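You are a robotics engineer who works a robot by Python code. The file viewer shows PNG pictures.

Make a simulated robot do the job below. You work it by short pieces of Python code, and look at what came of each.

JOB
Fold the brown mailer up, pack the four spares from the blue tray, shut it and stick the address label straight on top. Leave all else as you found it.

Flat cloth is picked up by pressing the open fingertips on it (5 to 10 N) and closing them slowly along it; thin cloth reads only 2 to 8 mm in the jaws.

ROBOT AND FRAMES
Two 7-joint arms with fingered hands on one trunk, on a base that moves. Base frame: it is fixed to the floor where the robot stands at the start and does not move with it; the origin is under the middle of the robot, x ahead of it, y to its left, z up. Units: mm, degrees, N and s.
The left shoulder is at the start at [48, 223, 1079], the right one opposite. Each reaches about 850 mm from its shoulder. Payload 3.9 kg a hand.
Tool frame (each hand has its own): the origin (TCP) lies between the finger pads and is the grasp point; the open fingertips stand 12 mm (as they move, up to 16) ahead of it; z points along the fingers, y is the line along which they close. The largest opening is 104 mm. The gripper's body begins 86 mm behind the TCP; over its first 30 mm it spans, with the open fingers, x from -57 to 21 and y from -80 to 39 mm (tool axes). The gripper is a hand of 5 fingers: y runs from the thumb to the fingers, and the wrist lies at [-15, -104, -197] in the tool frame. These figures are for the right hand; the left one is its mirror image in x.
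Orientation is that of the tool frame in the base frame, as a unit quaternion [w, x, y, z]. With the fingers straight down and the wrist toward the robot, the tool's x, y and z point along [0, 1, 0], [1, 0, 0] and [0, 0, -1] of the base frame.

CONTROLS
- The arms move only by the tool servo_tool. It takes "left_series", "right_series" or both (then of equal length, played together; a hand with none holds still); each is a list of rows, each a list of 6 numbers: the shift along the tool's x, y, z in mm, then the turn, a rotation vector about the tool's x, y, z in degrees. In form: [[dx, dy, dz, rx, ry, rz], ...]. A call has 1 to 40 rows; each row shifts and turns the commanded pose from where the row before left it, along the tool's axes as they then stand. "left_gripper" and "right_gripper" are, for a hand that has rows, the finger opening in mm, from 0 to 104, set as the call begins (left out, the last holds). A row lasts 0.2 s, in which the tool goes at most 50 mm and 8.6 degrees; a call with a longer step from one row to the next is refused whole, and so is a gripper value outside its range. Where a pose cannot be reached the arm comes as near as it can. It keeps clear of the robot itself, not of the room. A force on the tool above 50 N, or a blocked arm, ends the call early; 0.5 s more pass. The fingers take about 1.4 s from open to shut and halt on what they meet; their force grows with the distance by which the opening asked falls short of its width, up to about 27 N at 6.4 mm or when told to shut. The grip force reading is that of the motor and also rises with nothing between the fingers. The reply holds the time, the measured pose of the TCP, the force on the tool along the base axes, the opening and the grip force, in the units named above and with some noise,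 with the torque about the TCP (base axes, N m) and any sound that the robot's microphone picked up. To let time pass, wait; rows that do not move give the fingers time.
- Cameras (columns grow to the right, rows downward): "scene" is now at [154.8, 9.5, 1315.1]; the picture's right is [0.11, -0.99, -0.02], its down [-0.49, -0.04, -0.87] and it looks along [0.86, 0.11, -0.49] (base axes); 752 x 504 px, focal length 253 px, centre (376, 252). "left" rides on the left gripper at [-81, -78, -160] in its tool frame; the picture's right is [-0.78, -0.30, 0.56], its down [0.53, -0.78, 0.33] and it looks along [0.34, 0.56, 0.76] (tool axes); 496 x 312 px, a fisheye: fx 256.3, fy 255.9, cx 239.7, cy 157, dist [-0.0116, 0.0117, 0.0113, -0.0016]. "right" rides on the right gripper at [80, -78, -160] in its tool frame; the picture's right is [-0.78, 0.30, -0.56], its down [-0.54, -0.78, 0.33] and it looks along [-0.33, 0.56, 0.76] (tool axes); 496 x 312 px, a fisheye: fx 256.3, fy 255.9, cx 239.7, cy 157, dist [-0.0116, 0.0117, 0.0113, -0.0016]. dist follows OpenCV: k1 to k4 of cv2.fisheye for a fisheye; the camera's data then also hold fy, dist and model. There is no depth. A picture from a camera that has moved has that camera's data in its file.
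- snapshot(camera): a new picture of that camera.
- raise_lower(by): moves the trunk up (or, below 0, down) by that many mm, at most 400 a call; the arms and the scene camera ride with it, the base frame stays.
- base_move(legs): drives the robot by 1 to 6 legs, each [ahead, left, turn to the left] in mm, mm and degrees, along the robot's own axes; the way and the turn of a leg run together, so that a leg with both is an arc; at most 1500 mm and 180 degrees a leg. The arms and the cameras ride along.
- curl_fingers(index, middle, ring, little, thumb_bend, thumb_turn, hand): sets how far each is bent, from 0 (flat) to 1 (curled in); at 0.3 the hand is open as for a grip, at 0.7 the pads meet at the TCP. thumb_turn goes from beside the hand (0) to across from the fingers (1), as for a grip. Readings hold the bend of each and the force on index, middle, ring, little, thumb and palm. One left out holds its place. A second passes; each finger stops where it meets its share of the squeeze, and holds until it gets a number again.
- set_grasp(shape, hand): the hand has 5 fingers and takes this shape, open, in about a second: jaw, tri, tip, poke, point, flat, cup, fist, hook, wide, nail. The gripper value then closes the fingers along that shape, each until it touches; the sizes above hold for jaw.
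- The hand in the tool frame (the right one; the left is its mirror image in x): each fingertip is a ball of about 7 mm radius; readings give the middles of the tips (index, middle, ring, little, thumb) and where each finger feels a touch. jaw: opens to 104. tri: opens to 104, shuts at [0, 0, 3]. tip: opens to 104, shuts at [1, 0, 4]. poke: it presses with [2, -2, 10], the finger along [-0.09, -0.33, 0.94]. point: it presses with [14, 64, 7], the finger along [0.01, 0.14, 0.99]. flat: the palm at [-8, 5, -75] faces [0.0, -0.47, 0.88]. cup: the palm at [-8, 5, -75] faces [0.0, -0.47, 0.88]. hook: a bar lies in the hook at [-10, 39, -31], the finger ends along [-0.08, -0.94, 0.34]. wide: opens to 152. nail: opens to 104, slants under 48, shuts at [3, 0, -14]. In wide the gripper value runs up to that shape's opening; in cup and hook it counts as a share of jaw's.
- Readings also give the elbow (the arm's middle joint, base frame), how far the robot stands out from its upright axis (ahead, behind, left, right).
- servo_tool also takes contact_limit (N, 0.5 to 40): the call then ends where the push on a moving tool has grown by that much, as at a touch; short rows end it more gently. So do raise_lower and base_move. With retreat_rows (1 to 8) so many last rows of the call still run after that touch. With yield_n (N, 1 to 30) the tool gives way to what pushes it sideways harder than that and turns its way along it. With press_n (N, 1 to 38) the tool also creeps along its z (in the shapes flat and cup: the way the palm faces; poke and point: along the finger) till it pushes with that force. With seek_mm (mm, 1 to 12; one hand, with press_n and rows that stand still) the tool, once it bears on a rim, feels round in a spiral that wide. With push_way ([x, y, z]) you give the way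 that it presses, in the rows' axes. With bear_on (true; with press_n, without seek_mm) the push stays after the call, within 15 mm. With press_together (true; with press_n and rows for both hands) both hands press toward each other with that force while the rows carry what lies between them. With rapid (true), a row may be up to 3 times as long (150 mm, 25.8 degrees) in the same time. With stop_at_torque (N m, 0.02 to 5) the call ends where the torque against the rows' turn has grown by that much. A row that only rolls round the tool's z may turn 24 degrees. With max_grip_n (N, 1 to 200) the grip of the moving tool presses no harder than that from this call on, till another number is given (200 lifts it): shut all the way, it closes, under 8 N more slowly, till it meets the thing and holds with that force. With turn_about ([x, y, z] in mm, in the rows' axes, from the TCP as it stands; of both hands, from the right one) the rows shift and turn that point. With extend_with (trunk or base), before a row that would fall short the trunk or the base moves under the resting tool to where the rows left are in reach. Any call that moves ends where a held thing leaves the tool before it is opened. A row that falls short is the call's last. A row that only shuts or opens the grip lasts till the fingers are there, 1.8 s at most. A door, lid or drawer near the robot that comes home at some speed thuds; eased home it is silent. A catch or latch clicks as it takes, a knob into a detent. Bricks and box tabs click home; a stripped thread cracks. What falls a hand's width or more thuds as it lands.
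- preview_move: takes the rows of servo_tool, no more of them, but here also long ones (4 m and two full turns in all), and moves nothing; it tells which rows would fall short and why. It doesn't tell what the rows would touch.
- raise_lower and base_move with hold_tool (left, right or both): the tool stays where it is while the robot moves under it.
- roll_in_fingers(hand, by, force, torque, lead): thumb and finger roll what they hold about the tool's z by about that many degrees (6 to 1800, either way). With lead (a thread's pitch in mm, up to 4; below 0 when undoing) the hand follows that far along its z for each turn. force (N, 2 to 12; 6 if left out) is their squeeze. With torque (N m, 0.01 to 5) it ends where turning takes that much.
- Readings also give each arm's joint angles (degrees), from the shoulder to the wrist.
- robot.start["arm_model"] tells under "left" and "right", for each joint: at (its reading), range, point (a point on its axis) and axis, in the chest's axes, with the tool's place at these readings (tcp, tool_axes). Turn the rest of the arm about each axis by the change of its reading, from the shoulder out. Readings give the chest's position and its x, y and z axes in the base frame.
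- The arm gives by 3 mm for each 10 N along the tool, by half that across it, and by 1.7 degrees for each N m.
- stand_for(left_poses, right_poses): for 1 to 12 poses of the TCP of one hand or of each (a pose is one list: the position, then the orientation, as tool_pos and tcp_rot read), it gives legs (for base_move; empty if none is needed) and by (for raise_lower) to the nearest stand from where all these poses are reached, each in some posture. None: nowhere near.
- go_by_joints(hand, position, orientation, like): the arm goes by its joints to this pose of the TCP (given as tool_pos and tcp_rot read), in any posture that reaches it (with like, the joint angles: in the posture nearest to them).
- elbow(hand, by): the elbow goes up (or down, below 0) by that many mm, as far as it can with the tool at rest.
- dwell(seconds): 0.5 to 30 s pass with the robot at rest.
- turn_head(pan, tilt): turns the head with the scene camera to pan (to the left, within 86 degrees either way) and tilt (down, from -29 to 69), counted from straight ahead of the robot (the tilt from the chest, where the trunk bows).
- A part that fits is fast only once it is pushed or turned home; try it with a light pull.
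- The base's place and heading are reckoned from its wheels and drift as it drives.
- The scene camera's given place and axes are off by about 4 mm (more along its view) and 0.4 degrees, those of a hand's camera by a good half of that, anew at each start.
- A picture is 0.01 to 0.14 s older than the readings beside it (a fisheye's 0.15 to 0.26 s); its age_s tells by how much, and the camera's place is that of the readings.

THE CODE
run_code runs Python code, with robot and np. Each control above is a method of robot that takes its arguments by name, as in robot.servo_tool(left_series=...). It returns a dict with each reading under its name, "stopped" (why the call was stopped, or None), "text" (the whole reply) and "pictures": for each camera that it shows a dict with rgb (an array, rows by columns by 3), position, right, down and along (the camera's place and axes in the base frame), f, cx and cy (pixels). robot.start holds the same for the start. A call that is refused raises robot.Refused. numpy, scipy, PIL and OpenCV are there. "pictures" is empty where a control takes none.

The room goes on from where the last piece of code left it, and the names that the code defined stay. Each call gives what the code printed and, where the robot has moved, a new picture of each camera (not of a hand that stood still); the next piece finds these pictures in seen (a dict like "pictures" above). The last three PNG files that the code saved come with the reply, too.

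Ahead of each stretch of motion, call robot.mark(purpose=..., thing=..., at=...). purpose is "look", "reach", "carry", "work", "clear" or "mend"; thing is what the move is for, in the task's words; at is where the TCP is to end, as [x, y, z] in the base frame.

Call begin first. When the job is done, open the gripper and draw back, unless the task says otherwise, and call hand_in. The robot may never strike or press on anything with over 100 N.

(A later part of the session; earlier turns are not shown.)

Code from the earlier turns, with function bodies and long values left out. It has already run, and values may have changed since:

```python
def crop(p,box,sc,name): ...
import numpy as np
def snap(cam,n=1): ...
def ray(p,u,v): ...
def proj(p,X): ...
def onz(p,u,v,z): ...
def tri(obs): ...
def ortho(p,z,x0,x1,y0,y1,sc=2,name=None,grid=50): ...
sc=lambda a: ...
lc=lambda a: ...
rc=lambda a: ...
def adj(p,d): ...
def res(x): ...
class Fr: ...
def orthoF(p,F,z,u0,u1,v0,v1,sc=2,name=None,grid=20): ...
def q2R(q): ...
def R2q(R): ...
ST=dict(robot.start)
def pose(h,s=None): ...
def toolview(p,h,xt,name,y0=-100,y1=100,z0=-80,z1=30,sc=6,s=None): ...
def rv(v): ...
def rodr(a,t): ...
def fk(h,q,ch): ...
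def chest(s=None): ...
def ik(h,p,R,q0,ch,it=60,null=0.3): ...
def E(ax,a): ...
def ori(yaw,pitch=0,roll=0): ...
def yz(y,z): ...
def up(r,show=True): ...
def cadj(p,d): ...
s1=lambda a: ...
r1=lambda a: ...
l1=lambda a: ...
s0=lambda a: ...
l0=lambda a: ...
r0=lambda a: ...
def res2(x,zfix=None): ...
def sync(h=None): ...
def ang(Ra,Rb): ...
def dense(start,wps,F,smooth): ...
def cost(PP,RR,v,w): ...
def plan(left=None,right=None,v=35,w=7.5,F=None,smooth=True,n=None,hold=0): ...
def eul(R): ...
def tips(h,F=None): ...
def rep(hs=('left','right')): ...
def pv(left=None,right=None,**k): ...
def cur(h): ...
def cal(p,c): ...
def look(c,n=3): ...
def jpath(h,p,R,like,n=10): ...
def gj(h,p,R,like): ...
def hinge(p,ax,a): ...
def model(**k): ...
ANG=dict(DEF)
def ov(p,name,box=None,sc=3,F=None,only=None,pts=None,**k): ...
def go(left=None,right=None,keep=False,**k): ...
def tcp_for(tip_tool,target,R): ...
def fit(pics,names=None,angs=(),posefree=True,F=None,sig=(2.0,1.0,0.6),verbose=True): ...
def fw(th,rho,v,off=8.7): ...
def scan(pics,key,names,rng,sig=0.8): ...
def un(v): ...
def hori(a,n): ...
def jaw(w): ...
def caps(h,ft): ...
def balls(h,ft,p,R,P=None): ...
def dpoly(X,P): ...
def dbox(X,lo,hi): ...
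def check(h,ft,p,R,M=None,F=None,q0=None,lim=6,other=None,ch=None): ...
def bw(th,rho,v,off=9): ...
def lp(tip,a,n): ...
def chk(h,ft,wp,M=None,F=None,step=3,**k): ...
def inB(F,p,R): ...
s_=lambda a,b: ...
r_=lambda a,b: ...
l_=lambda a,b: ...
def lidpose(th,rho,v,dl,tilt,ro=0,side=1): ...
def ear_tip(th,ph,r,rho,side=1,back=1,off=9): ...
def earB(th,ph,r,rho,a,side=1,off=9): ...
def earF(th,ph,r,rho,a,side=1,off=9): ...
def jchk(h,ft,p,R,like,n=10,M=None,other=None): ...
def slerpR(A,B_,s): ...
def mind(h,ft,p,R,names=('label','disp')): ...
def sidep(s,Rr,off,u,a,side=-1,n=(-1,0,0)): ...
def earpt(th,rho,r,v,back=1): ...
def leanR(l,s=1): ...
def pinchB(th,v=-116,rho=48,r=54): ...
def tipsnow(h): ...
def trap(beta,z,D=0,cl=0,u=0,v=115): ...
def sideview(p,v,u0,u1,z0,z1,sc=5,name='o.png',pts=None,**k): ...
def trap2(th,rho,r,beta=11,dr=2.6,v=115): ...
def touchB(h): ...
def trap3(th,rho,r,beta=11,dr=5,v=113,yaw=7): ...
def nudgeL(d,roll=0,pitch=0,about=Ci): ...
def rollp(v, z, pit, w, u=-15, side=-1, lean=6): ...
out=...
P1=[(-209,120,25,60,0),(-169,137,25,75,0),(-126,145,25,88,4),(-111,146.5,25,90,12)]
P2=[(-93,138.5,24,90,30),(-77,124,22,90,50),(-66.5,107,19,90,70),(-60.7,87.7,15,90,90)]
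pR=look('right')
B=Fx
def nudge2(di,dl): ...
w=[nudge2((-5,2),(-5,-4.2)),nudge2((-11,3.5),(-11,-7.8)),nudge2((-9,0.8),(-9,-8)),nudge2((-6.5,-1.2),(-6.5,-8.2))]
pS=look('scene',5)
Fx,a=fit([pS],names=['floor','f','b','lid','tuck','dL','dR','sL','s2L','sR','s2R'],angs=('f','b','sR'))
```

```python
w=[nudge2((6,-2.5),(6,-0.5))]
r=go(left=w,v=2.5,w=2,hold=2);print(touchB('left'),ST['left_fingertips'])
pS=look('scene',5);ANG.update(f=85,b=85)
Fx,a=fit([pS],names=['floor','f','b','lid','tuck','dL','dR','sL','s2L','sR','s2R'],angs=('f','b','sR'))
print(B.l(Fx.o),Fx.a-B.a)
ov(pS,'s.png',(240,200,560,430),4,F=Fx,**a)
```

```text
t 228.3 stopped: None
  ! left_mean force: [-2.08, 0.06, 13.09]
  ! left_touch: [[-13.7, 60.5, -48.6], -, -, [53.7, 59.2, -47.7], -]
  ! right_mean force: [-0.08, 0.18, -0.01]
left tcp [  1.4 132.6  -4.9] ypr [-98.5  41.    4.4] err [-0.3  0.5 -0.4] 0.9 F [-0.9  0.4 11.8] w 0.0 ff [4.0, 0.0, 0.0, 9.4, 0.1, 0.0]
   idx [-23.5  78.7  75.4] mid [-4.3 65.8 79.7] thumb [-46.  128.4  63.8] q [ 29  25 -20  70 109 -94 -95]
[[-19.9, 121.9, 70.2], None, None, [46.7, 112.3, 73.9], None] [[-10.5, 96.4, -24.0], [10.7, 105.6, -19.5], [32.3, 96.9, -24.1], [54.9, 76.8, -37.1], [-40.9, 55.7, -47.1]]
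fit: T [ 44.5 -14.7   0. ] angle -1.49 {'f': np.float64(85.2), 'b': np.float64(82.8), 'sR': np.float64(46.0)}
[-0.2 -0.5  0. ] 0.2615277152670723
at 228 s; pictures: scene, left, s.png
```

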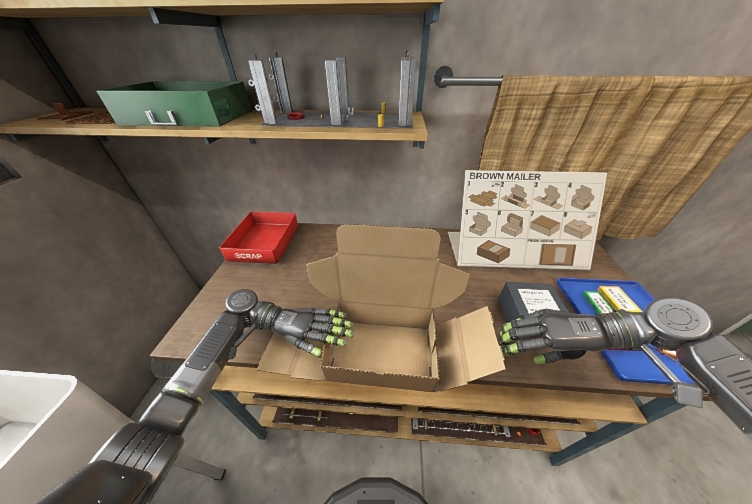

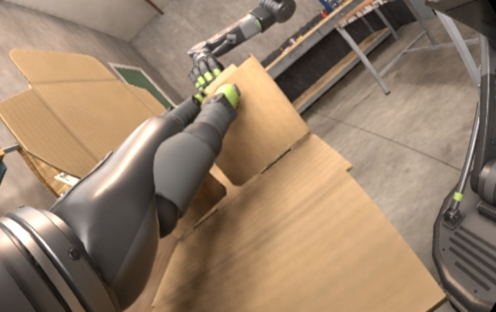

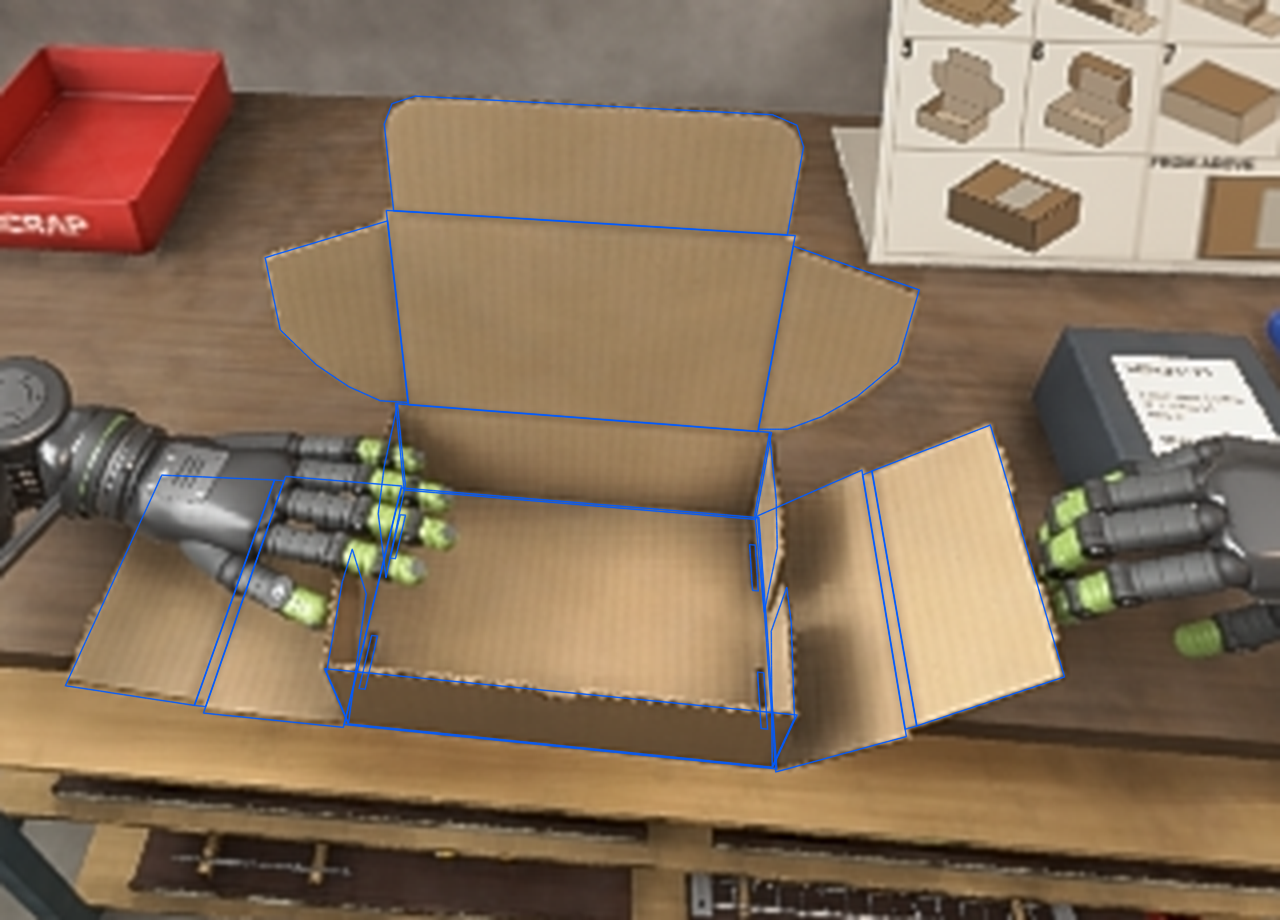

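```python
B=Fx;ANG.update(f=85.2,b=84)
Fx,a=fit([pS],names=['floor','f','b','lid','tuck','dL','dR','sL','s2L','sR','s2R','ebR'],angs=('b','lid','ebR'),posefree=False)
ANG.update(b=a['b'],lid=a['lid'])
w=[rollp(v_,z_,pi_,70) for v_,z_,pi_,_,_ in P1]
robot.mark(purpose="work",thing="raise the right side wall and roll its flap over the ears",at=[float(a) for a in B.w(rollp(-102,30,0,9)[0])])
r=go(right=w,v=14,w=4);rep(['left']);print(touchB('left'),touchB('right'))
pS=look('scene');pL=look('left');pR=look('right')
ov(pS,'s.png',(240,200,560,430),4,sR=90,s1R=6,s2R=6,efR=91,ebR=91)
ov(pR,'r.png',None,2.5,sR=90,s1R=6,s2R=6,efR=91,ebR=91)
```

```text
fit: T [ 44.5 -14.7   0. ] angle -1.49 {'b': np.float64(82.1), 'lid': np.float64(4.6), 'ebR': np.float64(88.6)}
t 231.8 stopped: None
  ! left_touch: [[-14.2, 60.8, -49.4], -, -, [52.7, 58.8, -46.7], -]
  ! right_touch: [[9.5, 45.1, 11.9], [-6.7, 49.2, 7.6], -, -, -]
right tcp [ -11.1 -146.4  133.5] ypr [90.  25.3 -5.6] err [2.4 4.4 1. ] 0.5 F [-0.1 -0.3  0.1] w 72.0 ff [0.5, 0.6, 0.0, 0.0, 0.1, 0.0]
   idx [ -18.5 -108.1  146.1] mid [  -2.  -106.5  149.4] thumb [  -9.2 -184.4  113. ] q [ 22  53 -17 117 106 -67 -55]
t 231.8 stopped: None
  ! left_touch: [[-14.2, 60.8, -49.4], -, -, [52.7, 58.8, -46.7], -]
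  ! right_touch: [[9.5, 45.1, 11.9], [-6.7, 49.2, 7.6], -, -, -]
left tcp [  2.  133.1  -4.9] ypr [-98.7  40.9   4.9] err [-0.5  0.5 -0.4] 1.2 F [-2.3 -1.  13. ] w 95.9 ff [2.5, 0.1, 0.0, 10.8, 0.0, 0.0]
   idx [-24.2  80.6  73.1] mid [-4.6 66.2 79.6] thumb [-46.  129.   63.4] q [ 29  25 -20  71 109 -94 -96]
[[-20.5, 122.7, 70.8], None, None, [45.6, 112.3, 73.1], None] [[-21.4, -100.5, 141.1], [-5.8, -98.7, 148.3], None, None, None]
at 232 s; pictures: scene, right, left, s.png, r.png
```

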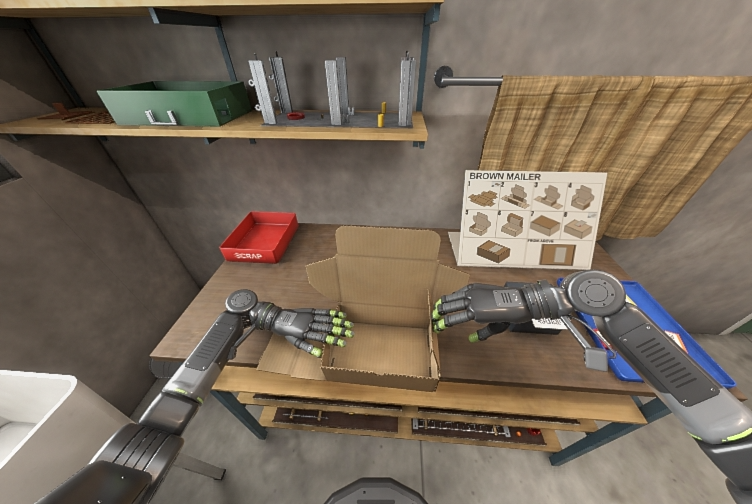

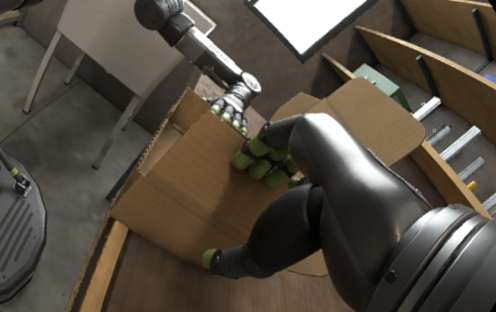

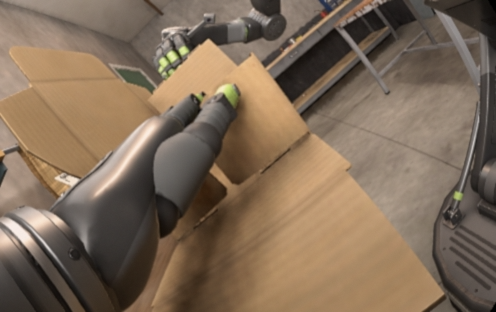

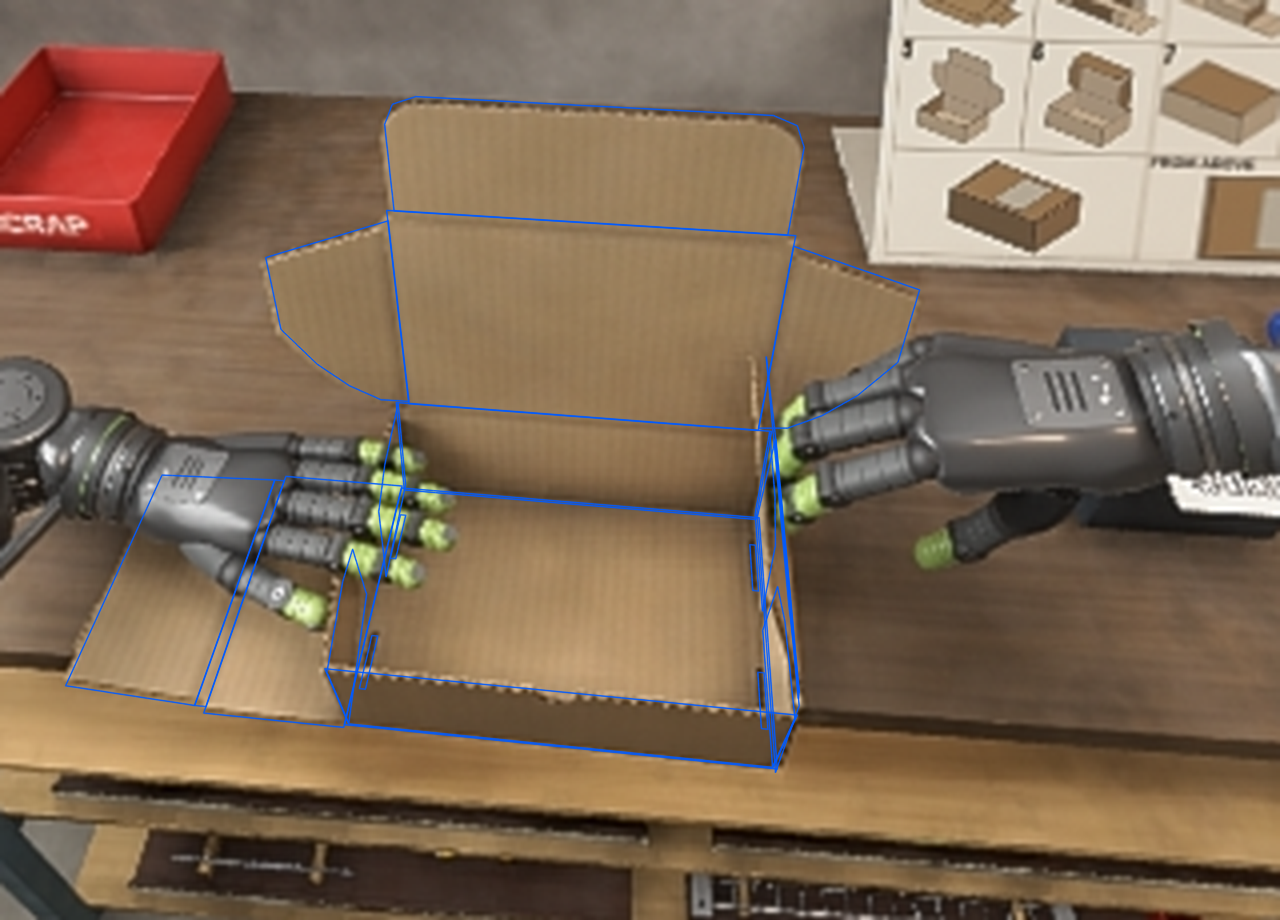

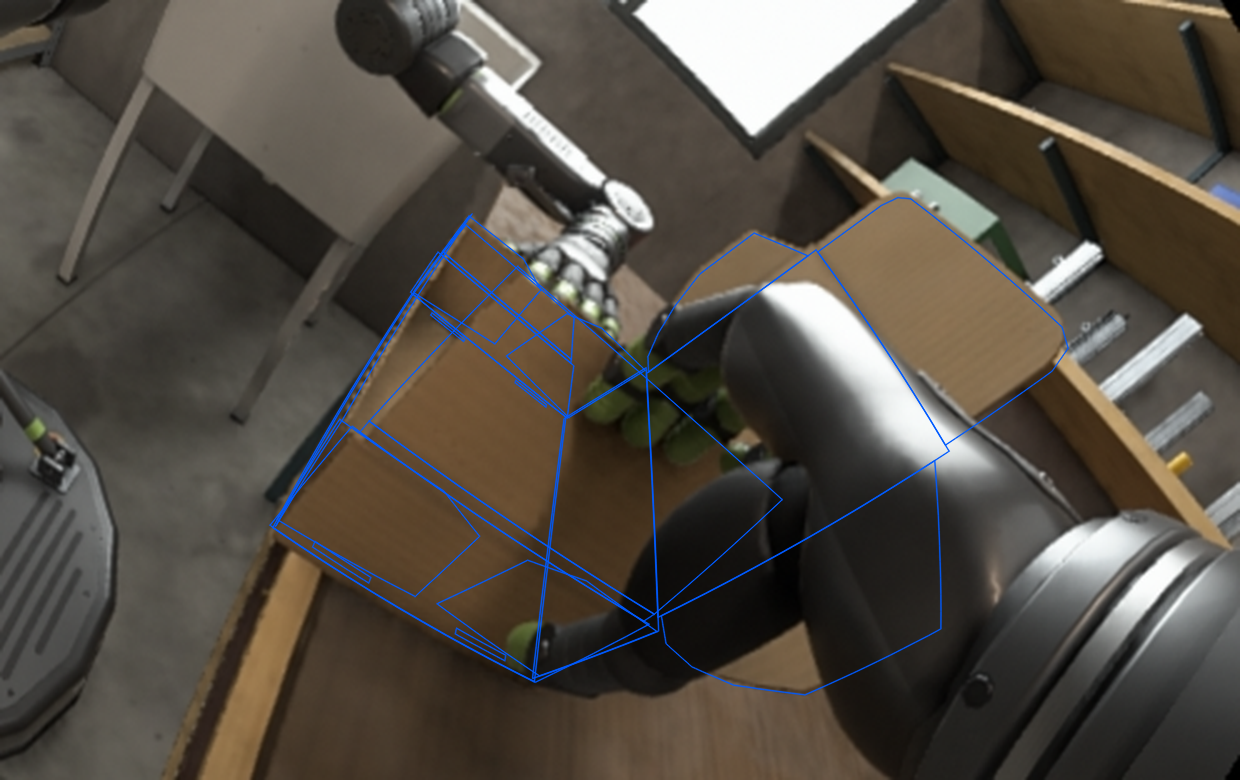

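```python
w=[rollp(v_,z_,pi_,70) for v_,z_,pi_,_,_ in P2]
r=go(right=w,v=9,w=3);rep(['left']);print(touchB('left'),touchB('right'))
pS=look('scene');pL=look('left');pR=look('right')
ov(pS,'s.png',(280,260,500,420),6,sR=90,s1R=60,s2R=30,efR=91,ebR=91)
ov(pR,'r.png',None,2.5,sR=90,s1R=60,s2R=30,efR=91,ebR=91)
crop(pR,(80,90,260,270),6,'l.png')
```

```text
t 233.8 stopped: None
  ! left_touch: [[-14.3, 59.5, -47.8], -, -, [51.8, 59.4, -48.1], -]
  ! right_touch: [[10.8, 45.7, 10.6], -, -, -, -]
right tcp [ -13.6 -102.8   79. ] ypr [90.  14.9 -6.2] err [ 0.6 -0.5 -1.7] 0.2 F [ 0.3 -0.1  1.8] w 71.5 ff [1.8, 0.1, 0.1, 0.1, 0.0, 0.0]
   idx [-21.1 -59.7  85.2] mid [ -3.9 -60.9  87.5] thumb [ -12.3 -143.9   65.7] q [ 28  47 -30 119  87 -67 -45]
t 233.8 stopped: None
  ! left_touch: [[-14.3, 59.5, -47.8], -, -, [51.8, 59.4, -48.1], -]
  ! right_touch: [[10.8, 45.7, 10.6], -, -, -, -]
left tcp [  2.5 133.4  -4.4] ypr [-98.7  40.9   4.4] err [0.1 0.9 0.1] 0.8 F [-0.9  1.1 11.7] w 0.0 ff [3.5, 0.0, 0.0, 9.7, 0.0, 0.0]
   idx [-23.5  79.6  75.6] mid [-3.5 66.5 80.1] thumb [-45.  129.3  64.3] q [ 29  25 -20  71 109 -94 -95]
[[-19.3, 122.9, 69.4], None, None, [45.8, 113.2, 74.6], None] [[-24.5, -55.9, 79.4], None, None, None, None]
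at 234 s; pictures: scene, right, s.png, r.png, l.png
```

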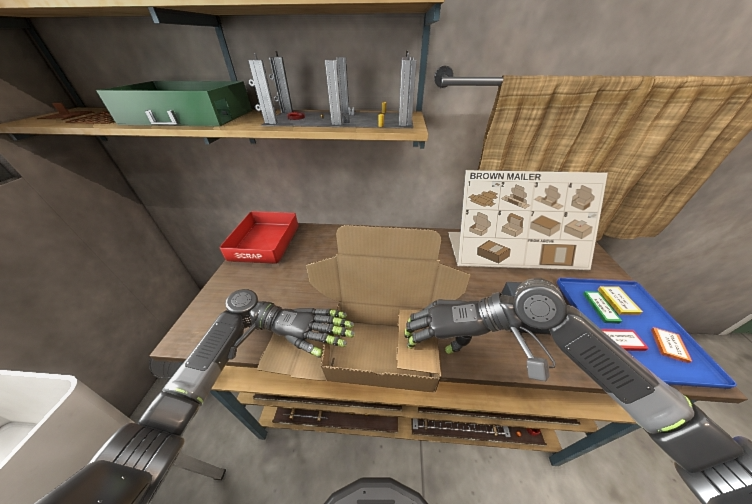

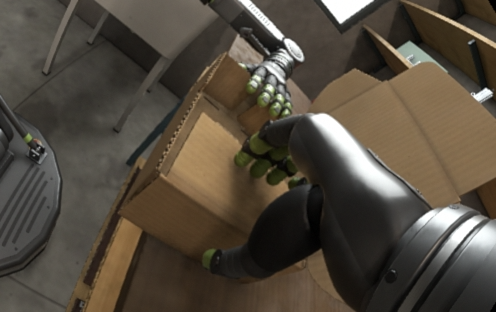

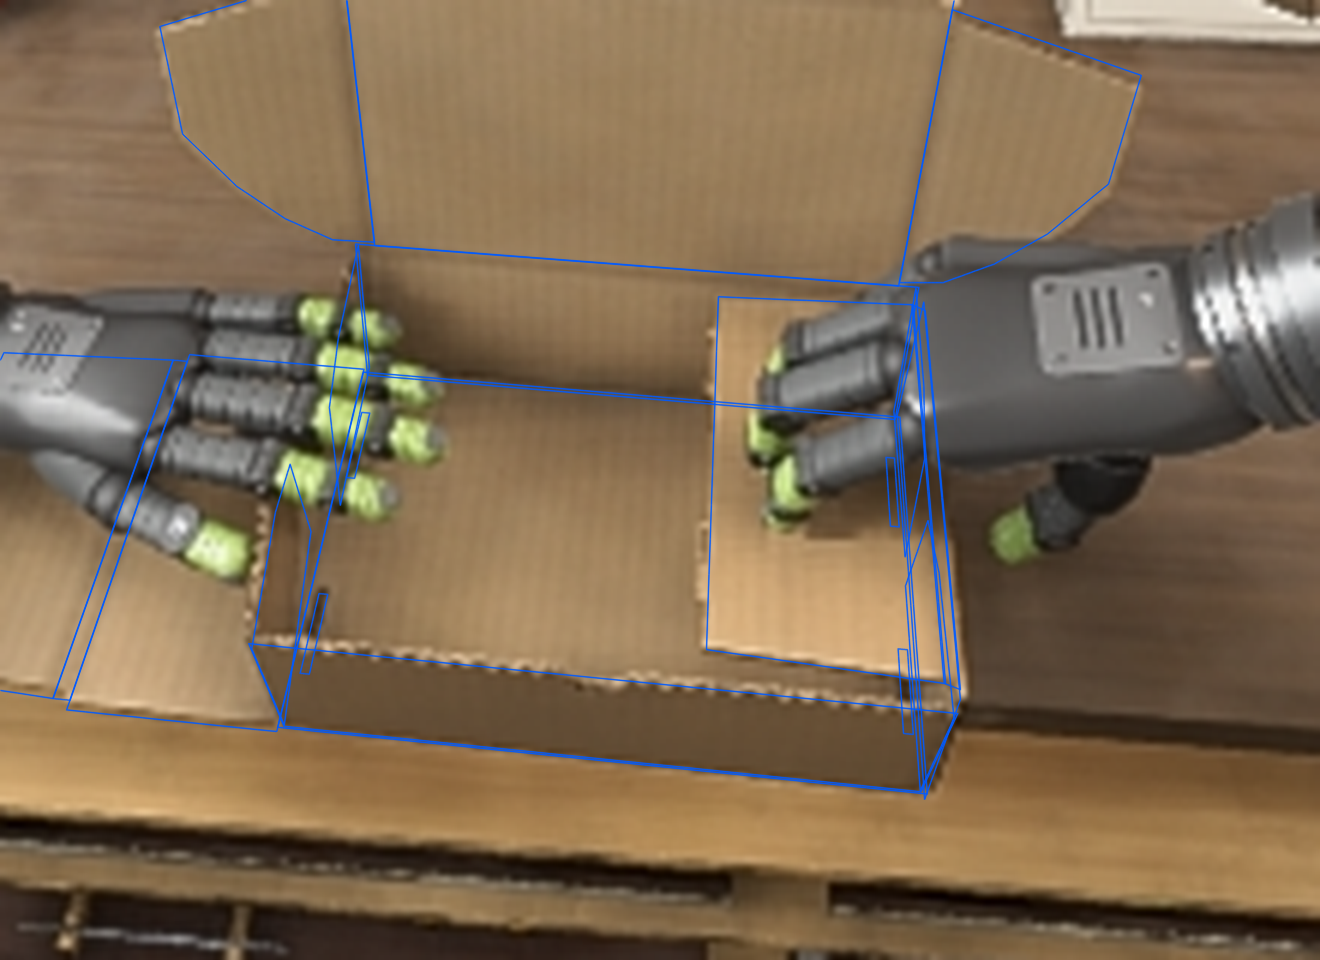

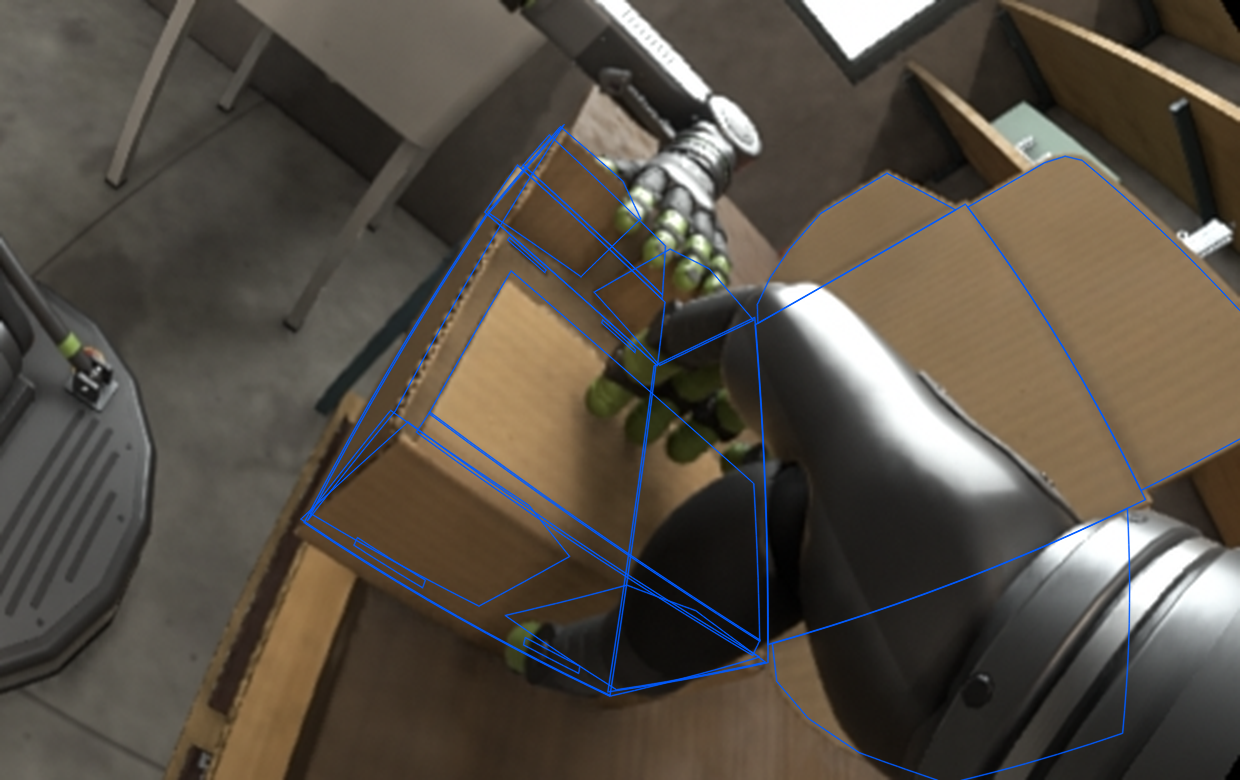

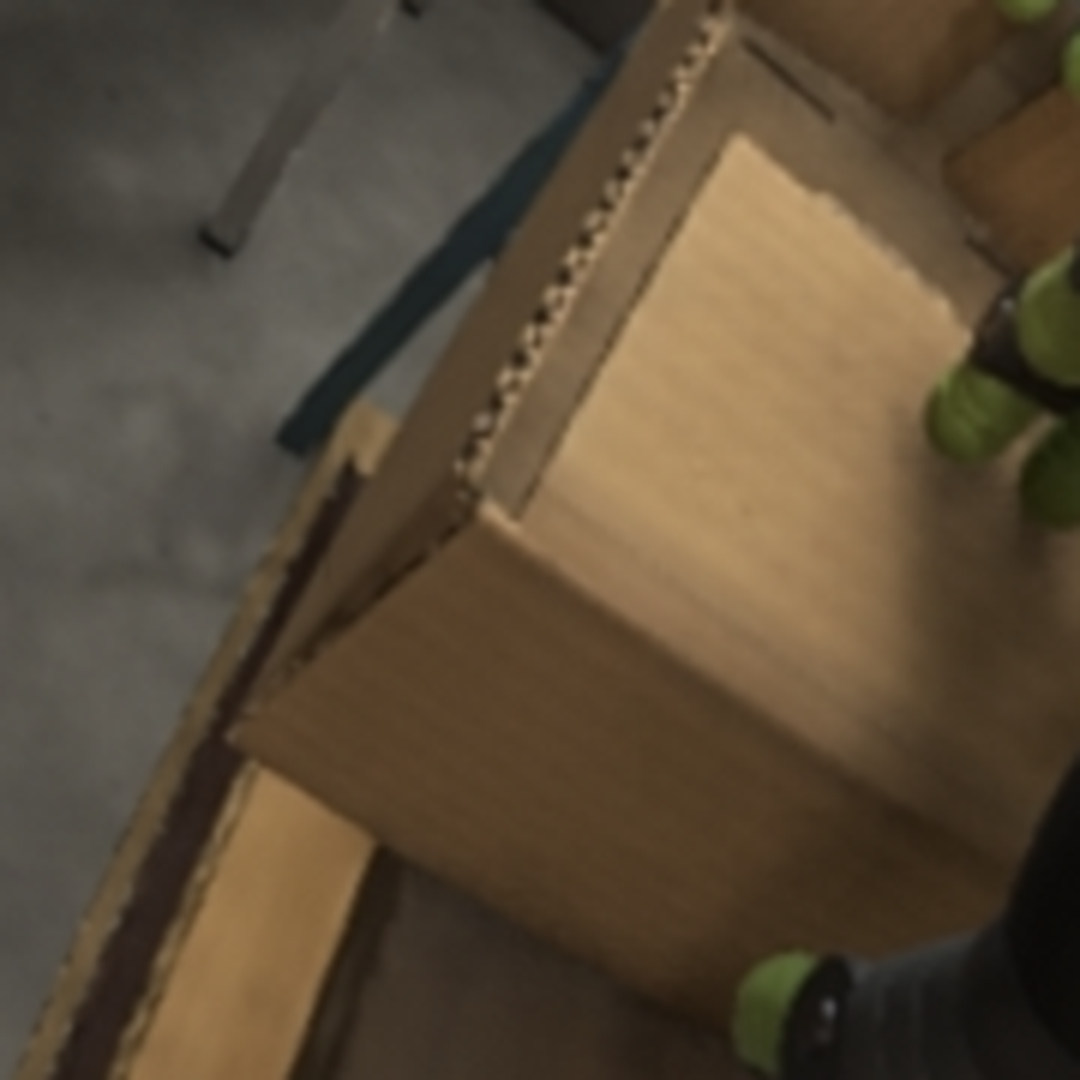

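```python
r=go(right=[rollp(-65,69,9,48),rollp(-66,52,2,48)],rg=48,v=7,w=3);print(touchB('right'))
if not r['stopped']:
    r=go(right=[rollp(-79,39,-2,35),rollp(-89.5,32,-3,24)],rg=24,v=9,w=3,n=3,hold=1);print(touchB('right'))
rep(['left'])
pS=look('scene');pL=look('left');pR=look('right')
ov(pS,'s.png',(280,260,500,420),6,sR=90,s1R=90,s2R=75,efR=91,ebR=91)
ov(pR,'r.png',None,2.5,sR=90,s1R=90,s2R=75,efR=91,ebR=91)
```

```text
t 235.6 stopped: None
  ! left_touch: [[-14.6, 61.8, -50.2], -, -, [53.7, 59.8, -47.5], -]
  ! right_touch: [[6.6, 27.3, 8.6], [-6.8, 31.1, 12.4], -, -, -]
right tcp [-15.3 -99.9  55.7] ypr [90.2  1.9 -6.1] err [ 0.  -2.8  0.8] 0.2 F [-0.3  0.1  1.9] w 48.5 ff [1.8, 0.5, 0.1, 0.0, 0.0, 0.0]
   idx [-21.7 -68.9  51.7] mid [ -4.6 -67.8  53.6] thumb [ -14.9 -132.5   51.9] q [ 35  44 -39 120  73 -75 -33]
[[-21.1, -72.4, 47.4], [-7.4, -68.4, 45.1], None, None, None]
t 236.9 stopped: None
  ! left_touch: [[-14.4, 61.6, -49.9], -, -, [54.0, 58.9, -47.4], -]
  ! right_touch: [[6.4, 20.1, 7.0], -, -, -, [-0.5, -14.3, 1.6]]
right tcp [ -18.1 -107.1   38. ] ypr [90.2 -2.9 -6. ] err [-2.6  1.2  1. ] 0.2 F [-0.2  0.7  2.5] w 34.2 ff [2.0, 0.2, 0.1, 0.0, 2.1, 0.0]
   idx [-23.8 -82.4  32.6] mid [ -6.6 -82.6  33.6] thumb [ -17.6 -128.8   37.7] q [ 35  43 -42 120  69 -77 -32]
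[[-23.7, -87.4, 29.4], None, None, None, [-17.5, -121.5, 37.2]]
t 236.9 stopped: None
  ! left_touch: [[-14.4, 61.6, -49.9], -, -, [54.0, 58.9, -47.4], -]
  ! right_touch: [[6.4, 20.1, 7.0], -, -, -, [-0.5, -14.3, 1.6]]
left tcp [  0.7 134.5  -5. ] ypr [-98.6  40.9   4.7] err [-1.7  1.9 -0.5] 1.1 F [-2.4  0.3 11.6] w 96.0 ff [1.6, 0.1, 0.1, 10.2, 0.0, 0.0]
   idx [-26.3  82.2  74.4] mid [-5.6 67.6 79.5] thumb [-47.1 130.3  63.4] q [ 29  25 -20  71 108 -94 -96]
at 238 s; pictures: scene, right, left, s.png, r.png
```

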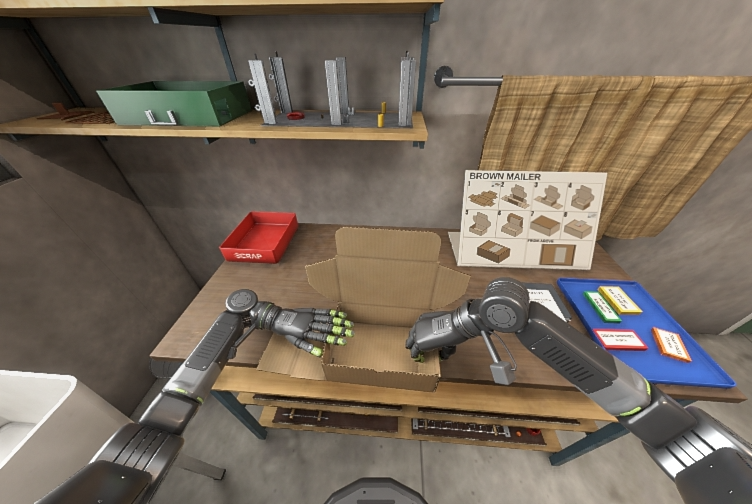

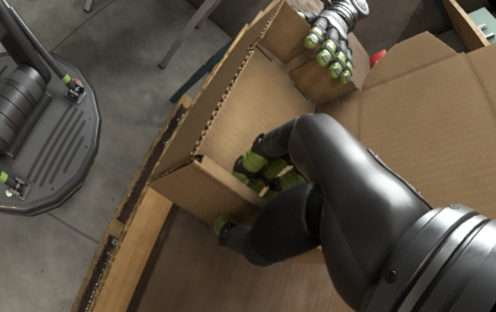

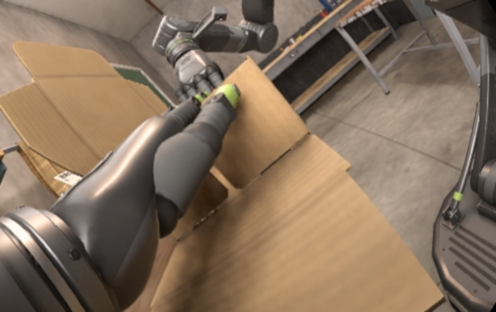

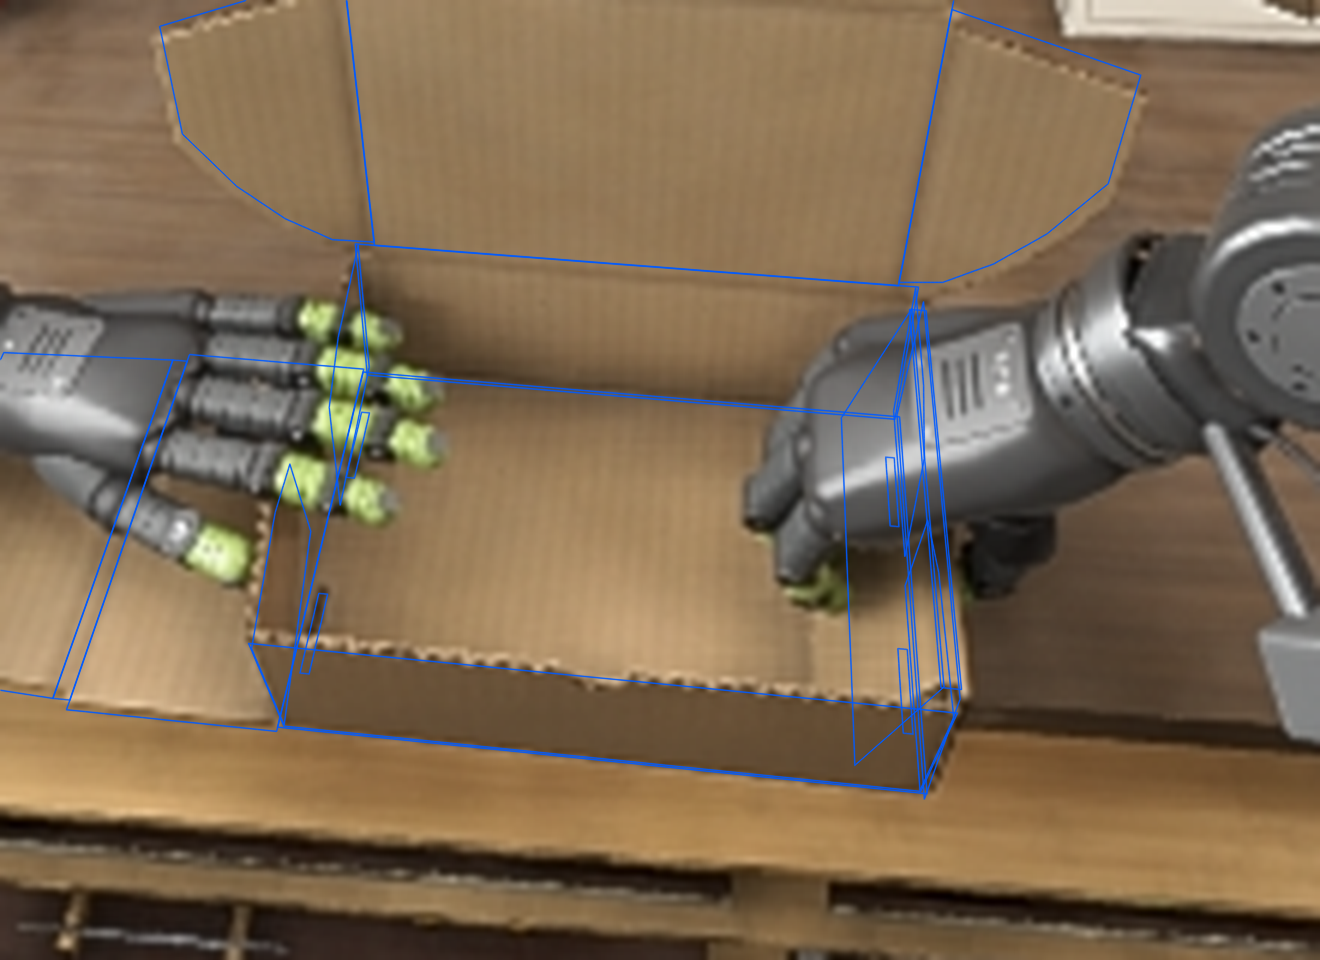

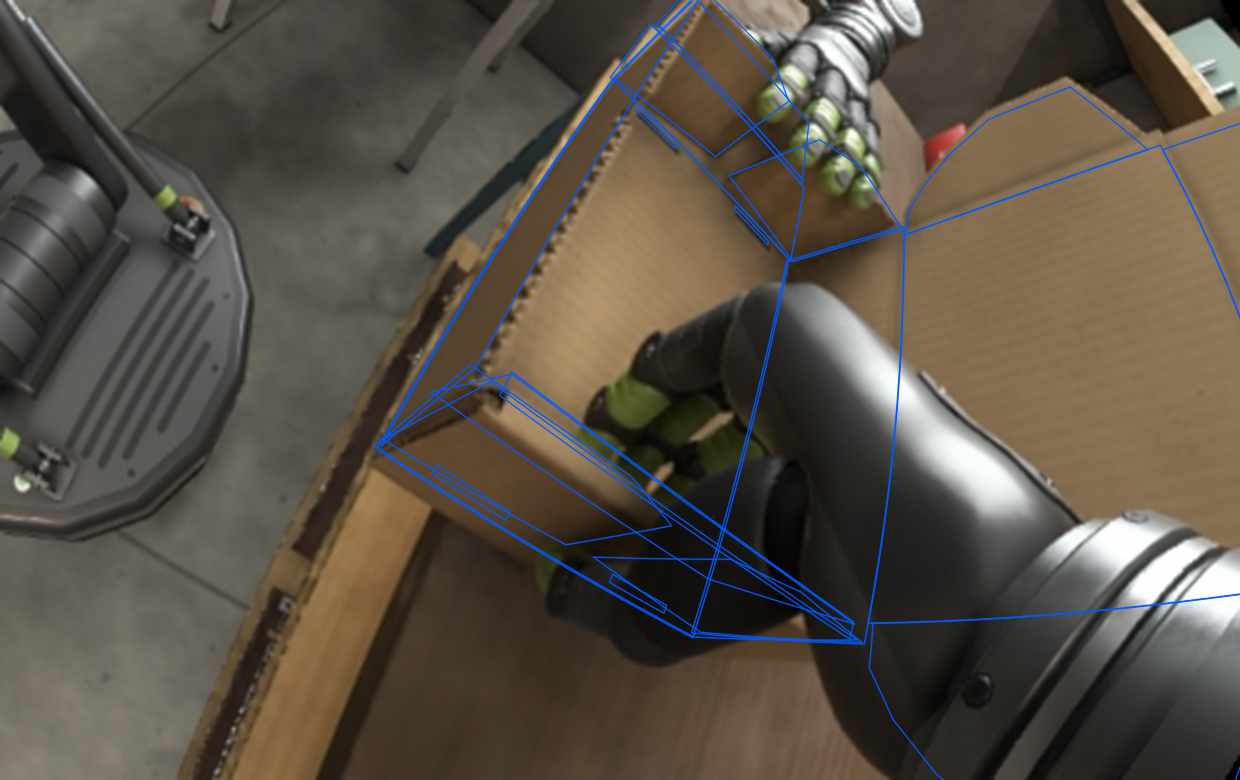

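```python
print(tipsnow('right'))
sync('right');p0,R0=cur('right')
Rt=rollp(-100,30,0,9)[1]
r=go(right=[(np.array([-17,-115.5,32.]),Rt)],rg=0,v=2.5,w=3,hold=4,max_grip_n=25);print(touchB('right'));print([l for l in ST['text'].split('\n') if 'sound' in l or 'heard' in l or 'click' in l])
rep(['left'])
pS=look('scene');pL=look('left');pR=look('right')
print(tipsnow('right'))
ov(pS,'s.png',(280,260,500,420),6,sR=90,s1R=90,s2R=90,efR=91,ebR=91)
ov(pR,'r.png',None,2.5,sR=90,s1R=90,s2R=90,efR=91,ebR=91,only=['f','floor','sR'])
```

```text
(array([[  4.1,  18.8,   4.9],
       [-13. ,  18.2,   4.7],
       [-29.3,  16.6,   2.4],
       [-43.9,  16.7, -11.2],
       [ -0.9, -17.9,   3.2]]), array([[ -21.7,  -88.6,   31.8],
       [  -4.7,  -89.1,   33.8],
       [  11.3,  -90.6,   37.8],
       [  24.4,  -89.7,   52.8],
       [ -17. , -125.2,   35.8]]))
t 240.4 stopped: None
  ! left_mean force: [-3.2, -0.11, 12.2]
  ! left_touch: [[-14.7, 62.1, -50.5], -, -, [54.2, 58.6, -49.1], -]
  ! right_mean force: [-3.0, 0.81, 10.2]
  ! right_touch: [[6.7, 11.2, 3.2], [-11.1, 10.4, 2.6], [-27.1, 9.4, 0.3], -, [0.9, -5.8, 0.7]]
right tcp [ -15.3 -115.1   33.6] ypr [89.7 -0.  -6.1] err [1.7 0.4 1.6] 0.3 F [-3.2 -2.   9.7] w 20.3 ff [10.1, 4.3, 3.2, 0.1, 19.0, 0.1]
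   idx [ -21.9 -100.3   29.7] mid [ -4.4 -99.9  33.6] thumb [ -16.4 -125.5   32.4] q [ 32  45 -40 119  72 -73 -35]
[[-21.6, -103.9, 29.7], [-4.0, -104.7, 32.2], [11.7, -105.8, 36.2], None, [-16.2, -120.9, 32.8]]
[]
t 240.4 stopped: None
  ! left_mean force: [-3.2, -0.11, 12.2]
  ! left_touch: [[-14.7, 62.1, -50.5], -, -, [54.2, 58.6, -49.1], -]
  ! right_mean force: [-3.0, 0.81, 10.2]
  ! right_touch: [[6.7, 11.2, 3.2], [-11.1, 10.4, 2.6], [-27.1, 9.4, 0.3], -, [0.9, -5.8, 0.7]]
left tcp [  2.  132.3  -6.5] ypr [-98.8  40.8   4.4] err [-0.4 -0.3 -2. ] 0.7 F [-1.1  0.5  7.8] w 0.1 ff [3.6, 0.0, 0.0, 5.0, 0.0, 0.0]
   idx [-24.1  79.1  77.1] mid [-4.  65.1 77.8] thumb [-45.5 128.   62.2] q [ 29  25 -21  71 108 -94 -95]
(array([[  6.1,  13.3,   4.2],
       [-11. ,  12.9,   5. ],
       [-27.4,  12.5,   1.7],
       [-42. ,  16.4,  -8.8],
       [  0.9, -11.2,   2.7]]), array([[ -20.9, -101.7,   28.8],
       [  -3.8, -102.3,   29.8],
       [  12.2, -102.7,   34.8],
       [  25.6,  -98.9,   46.8],
       [ -16. , -126.3,   30.8]]))
at 241 s; pictures: scene, right, s.png, r.png
```

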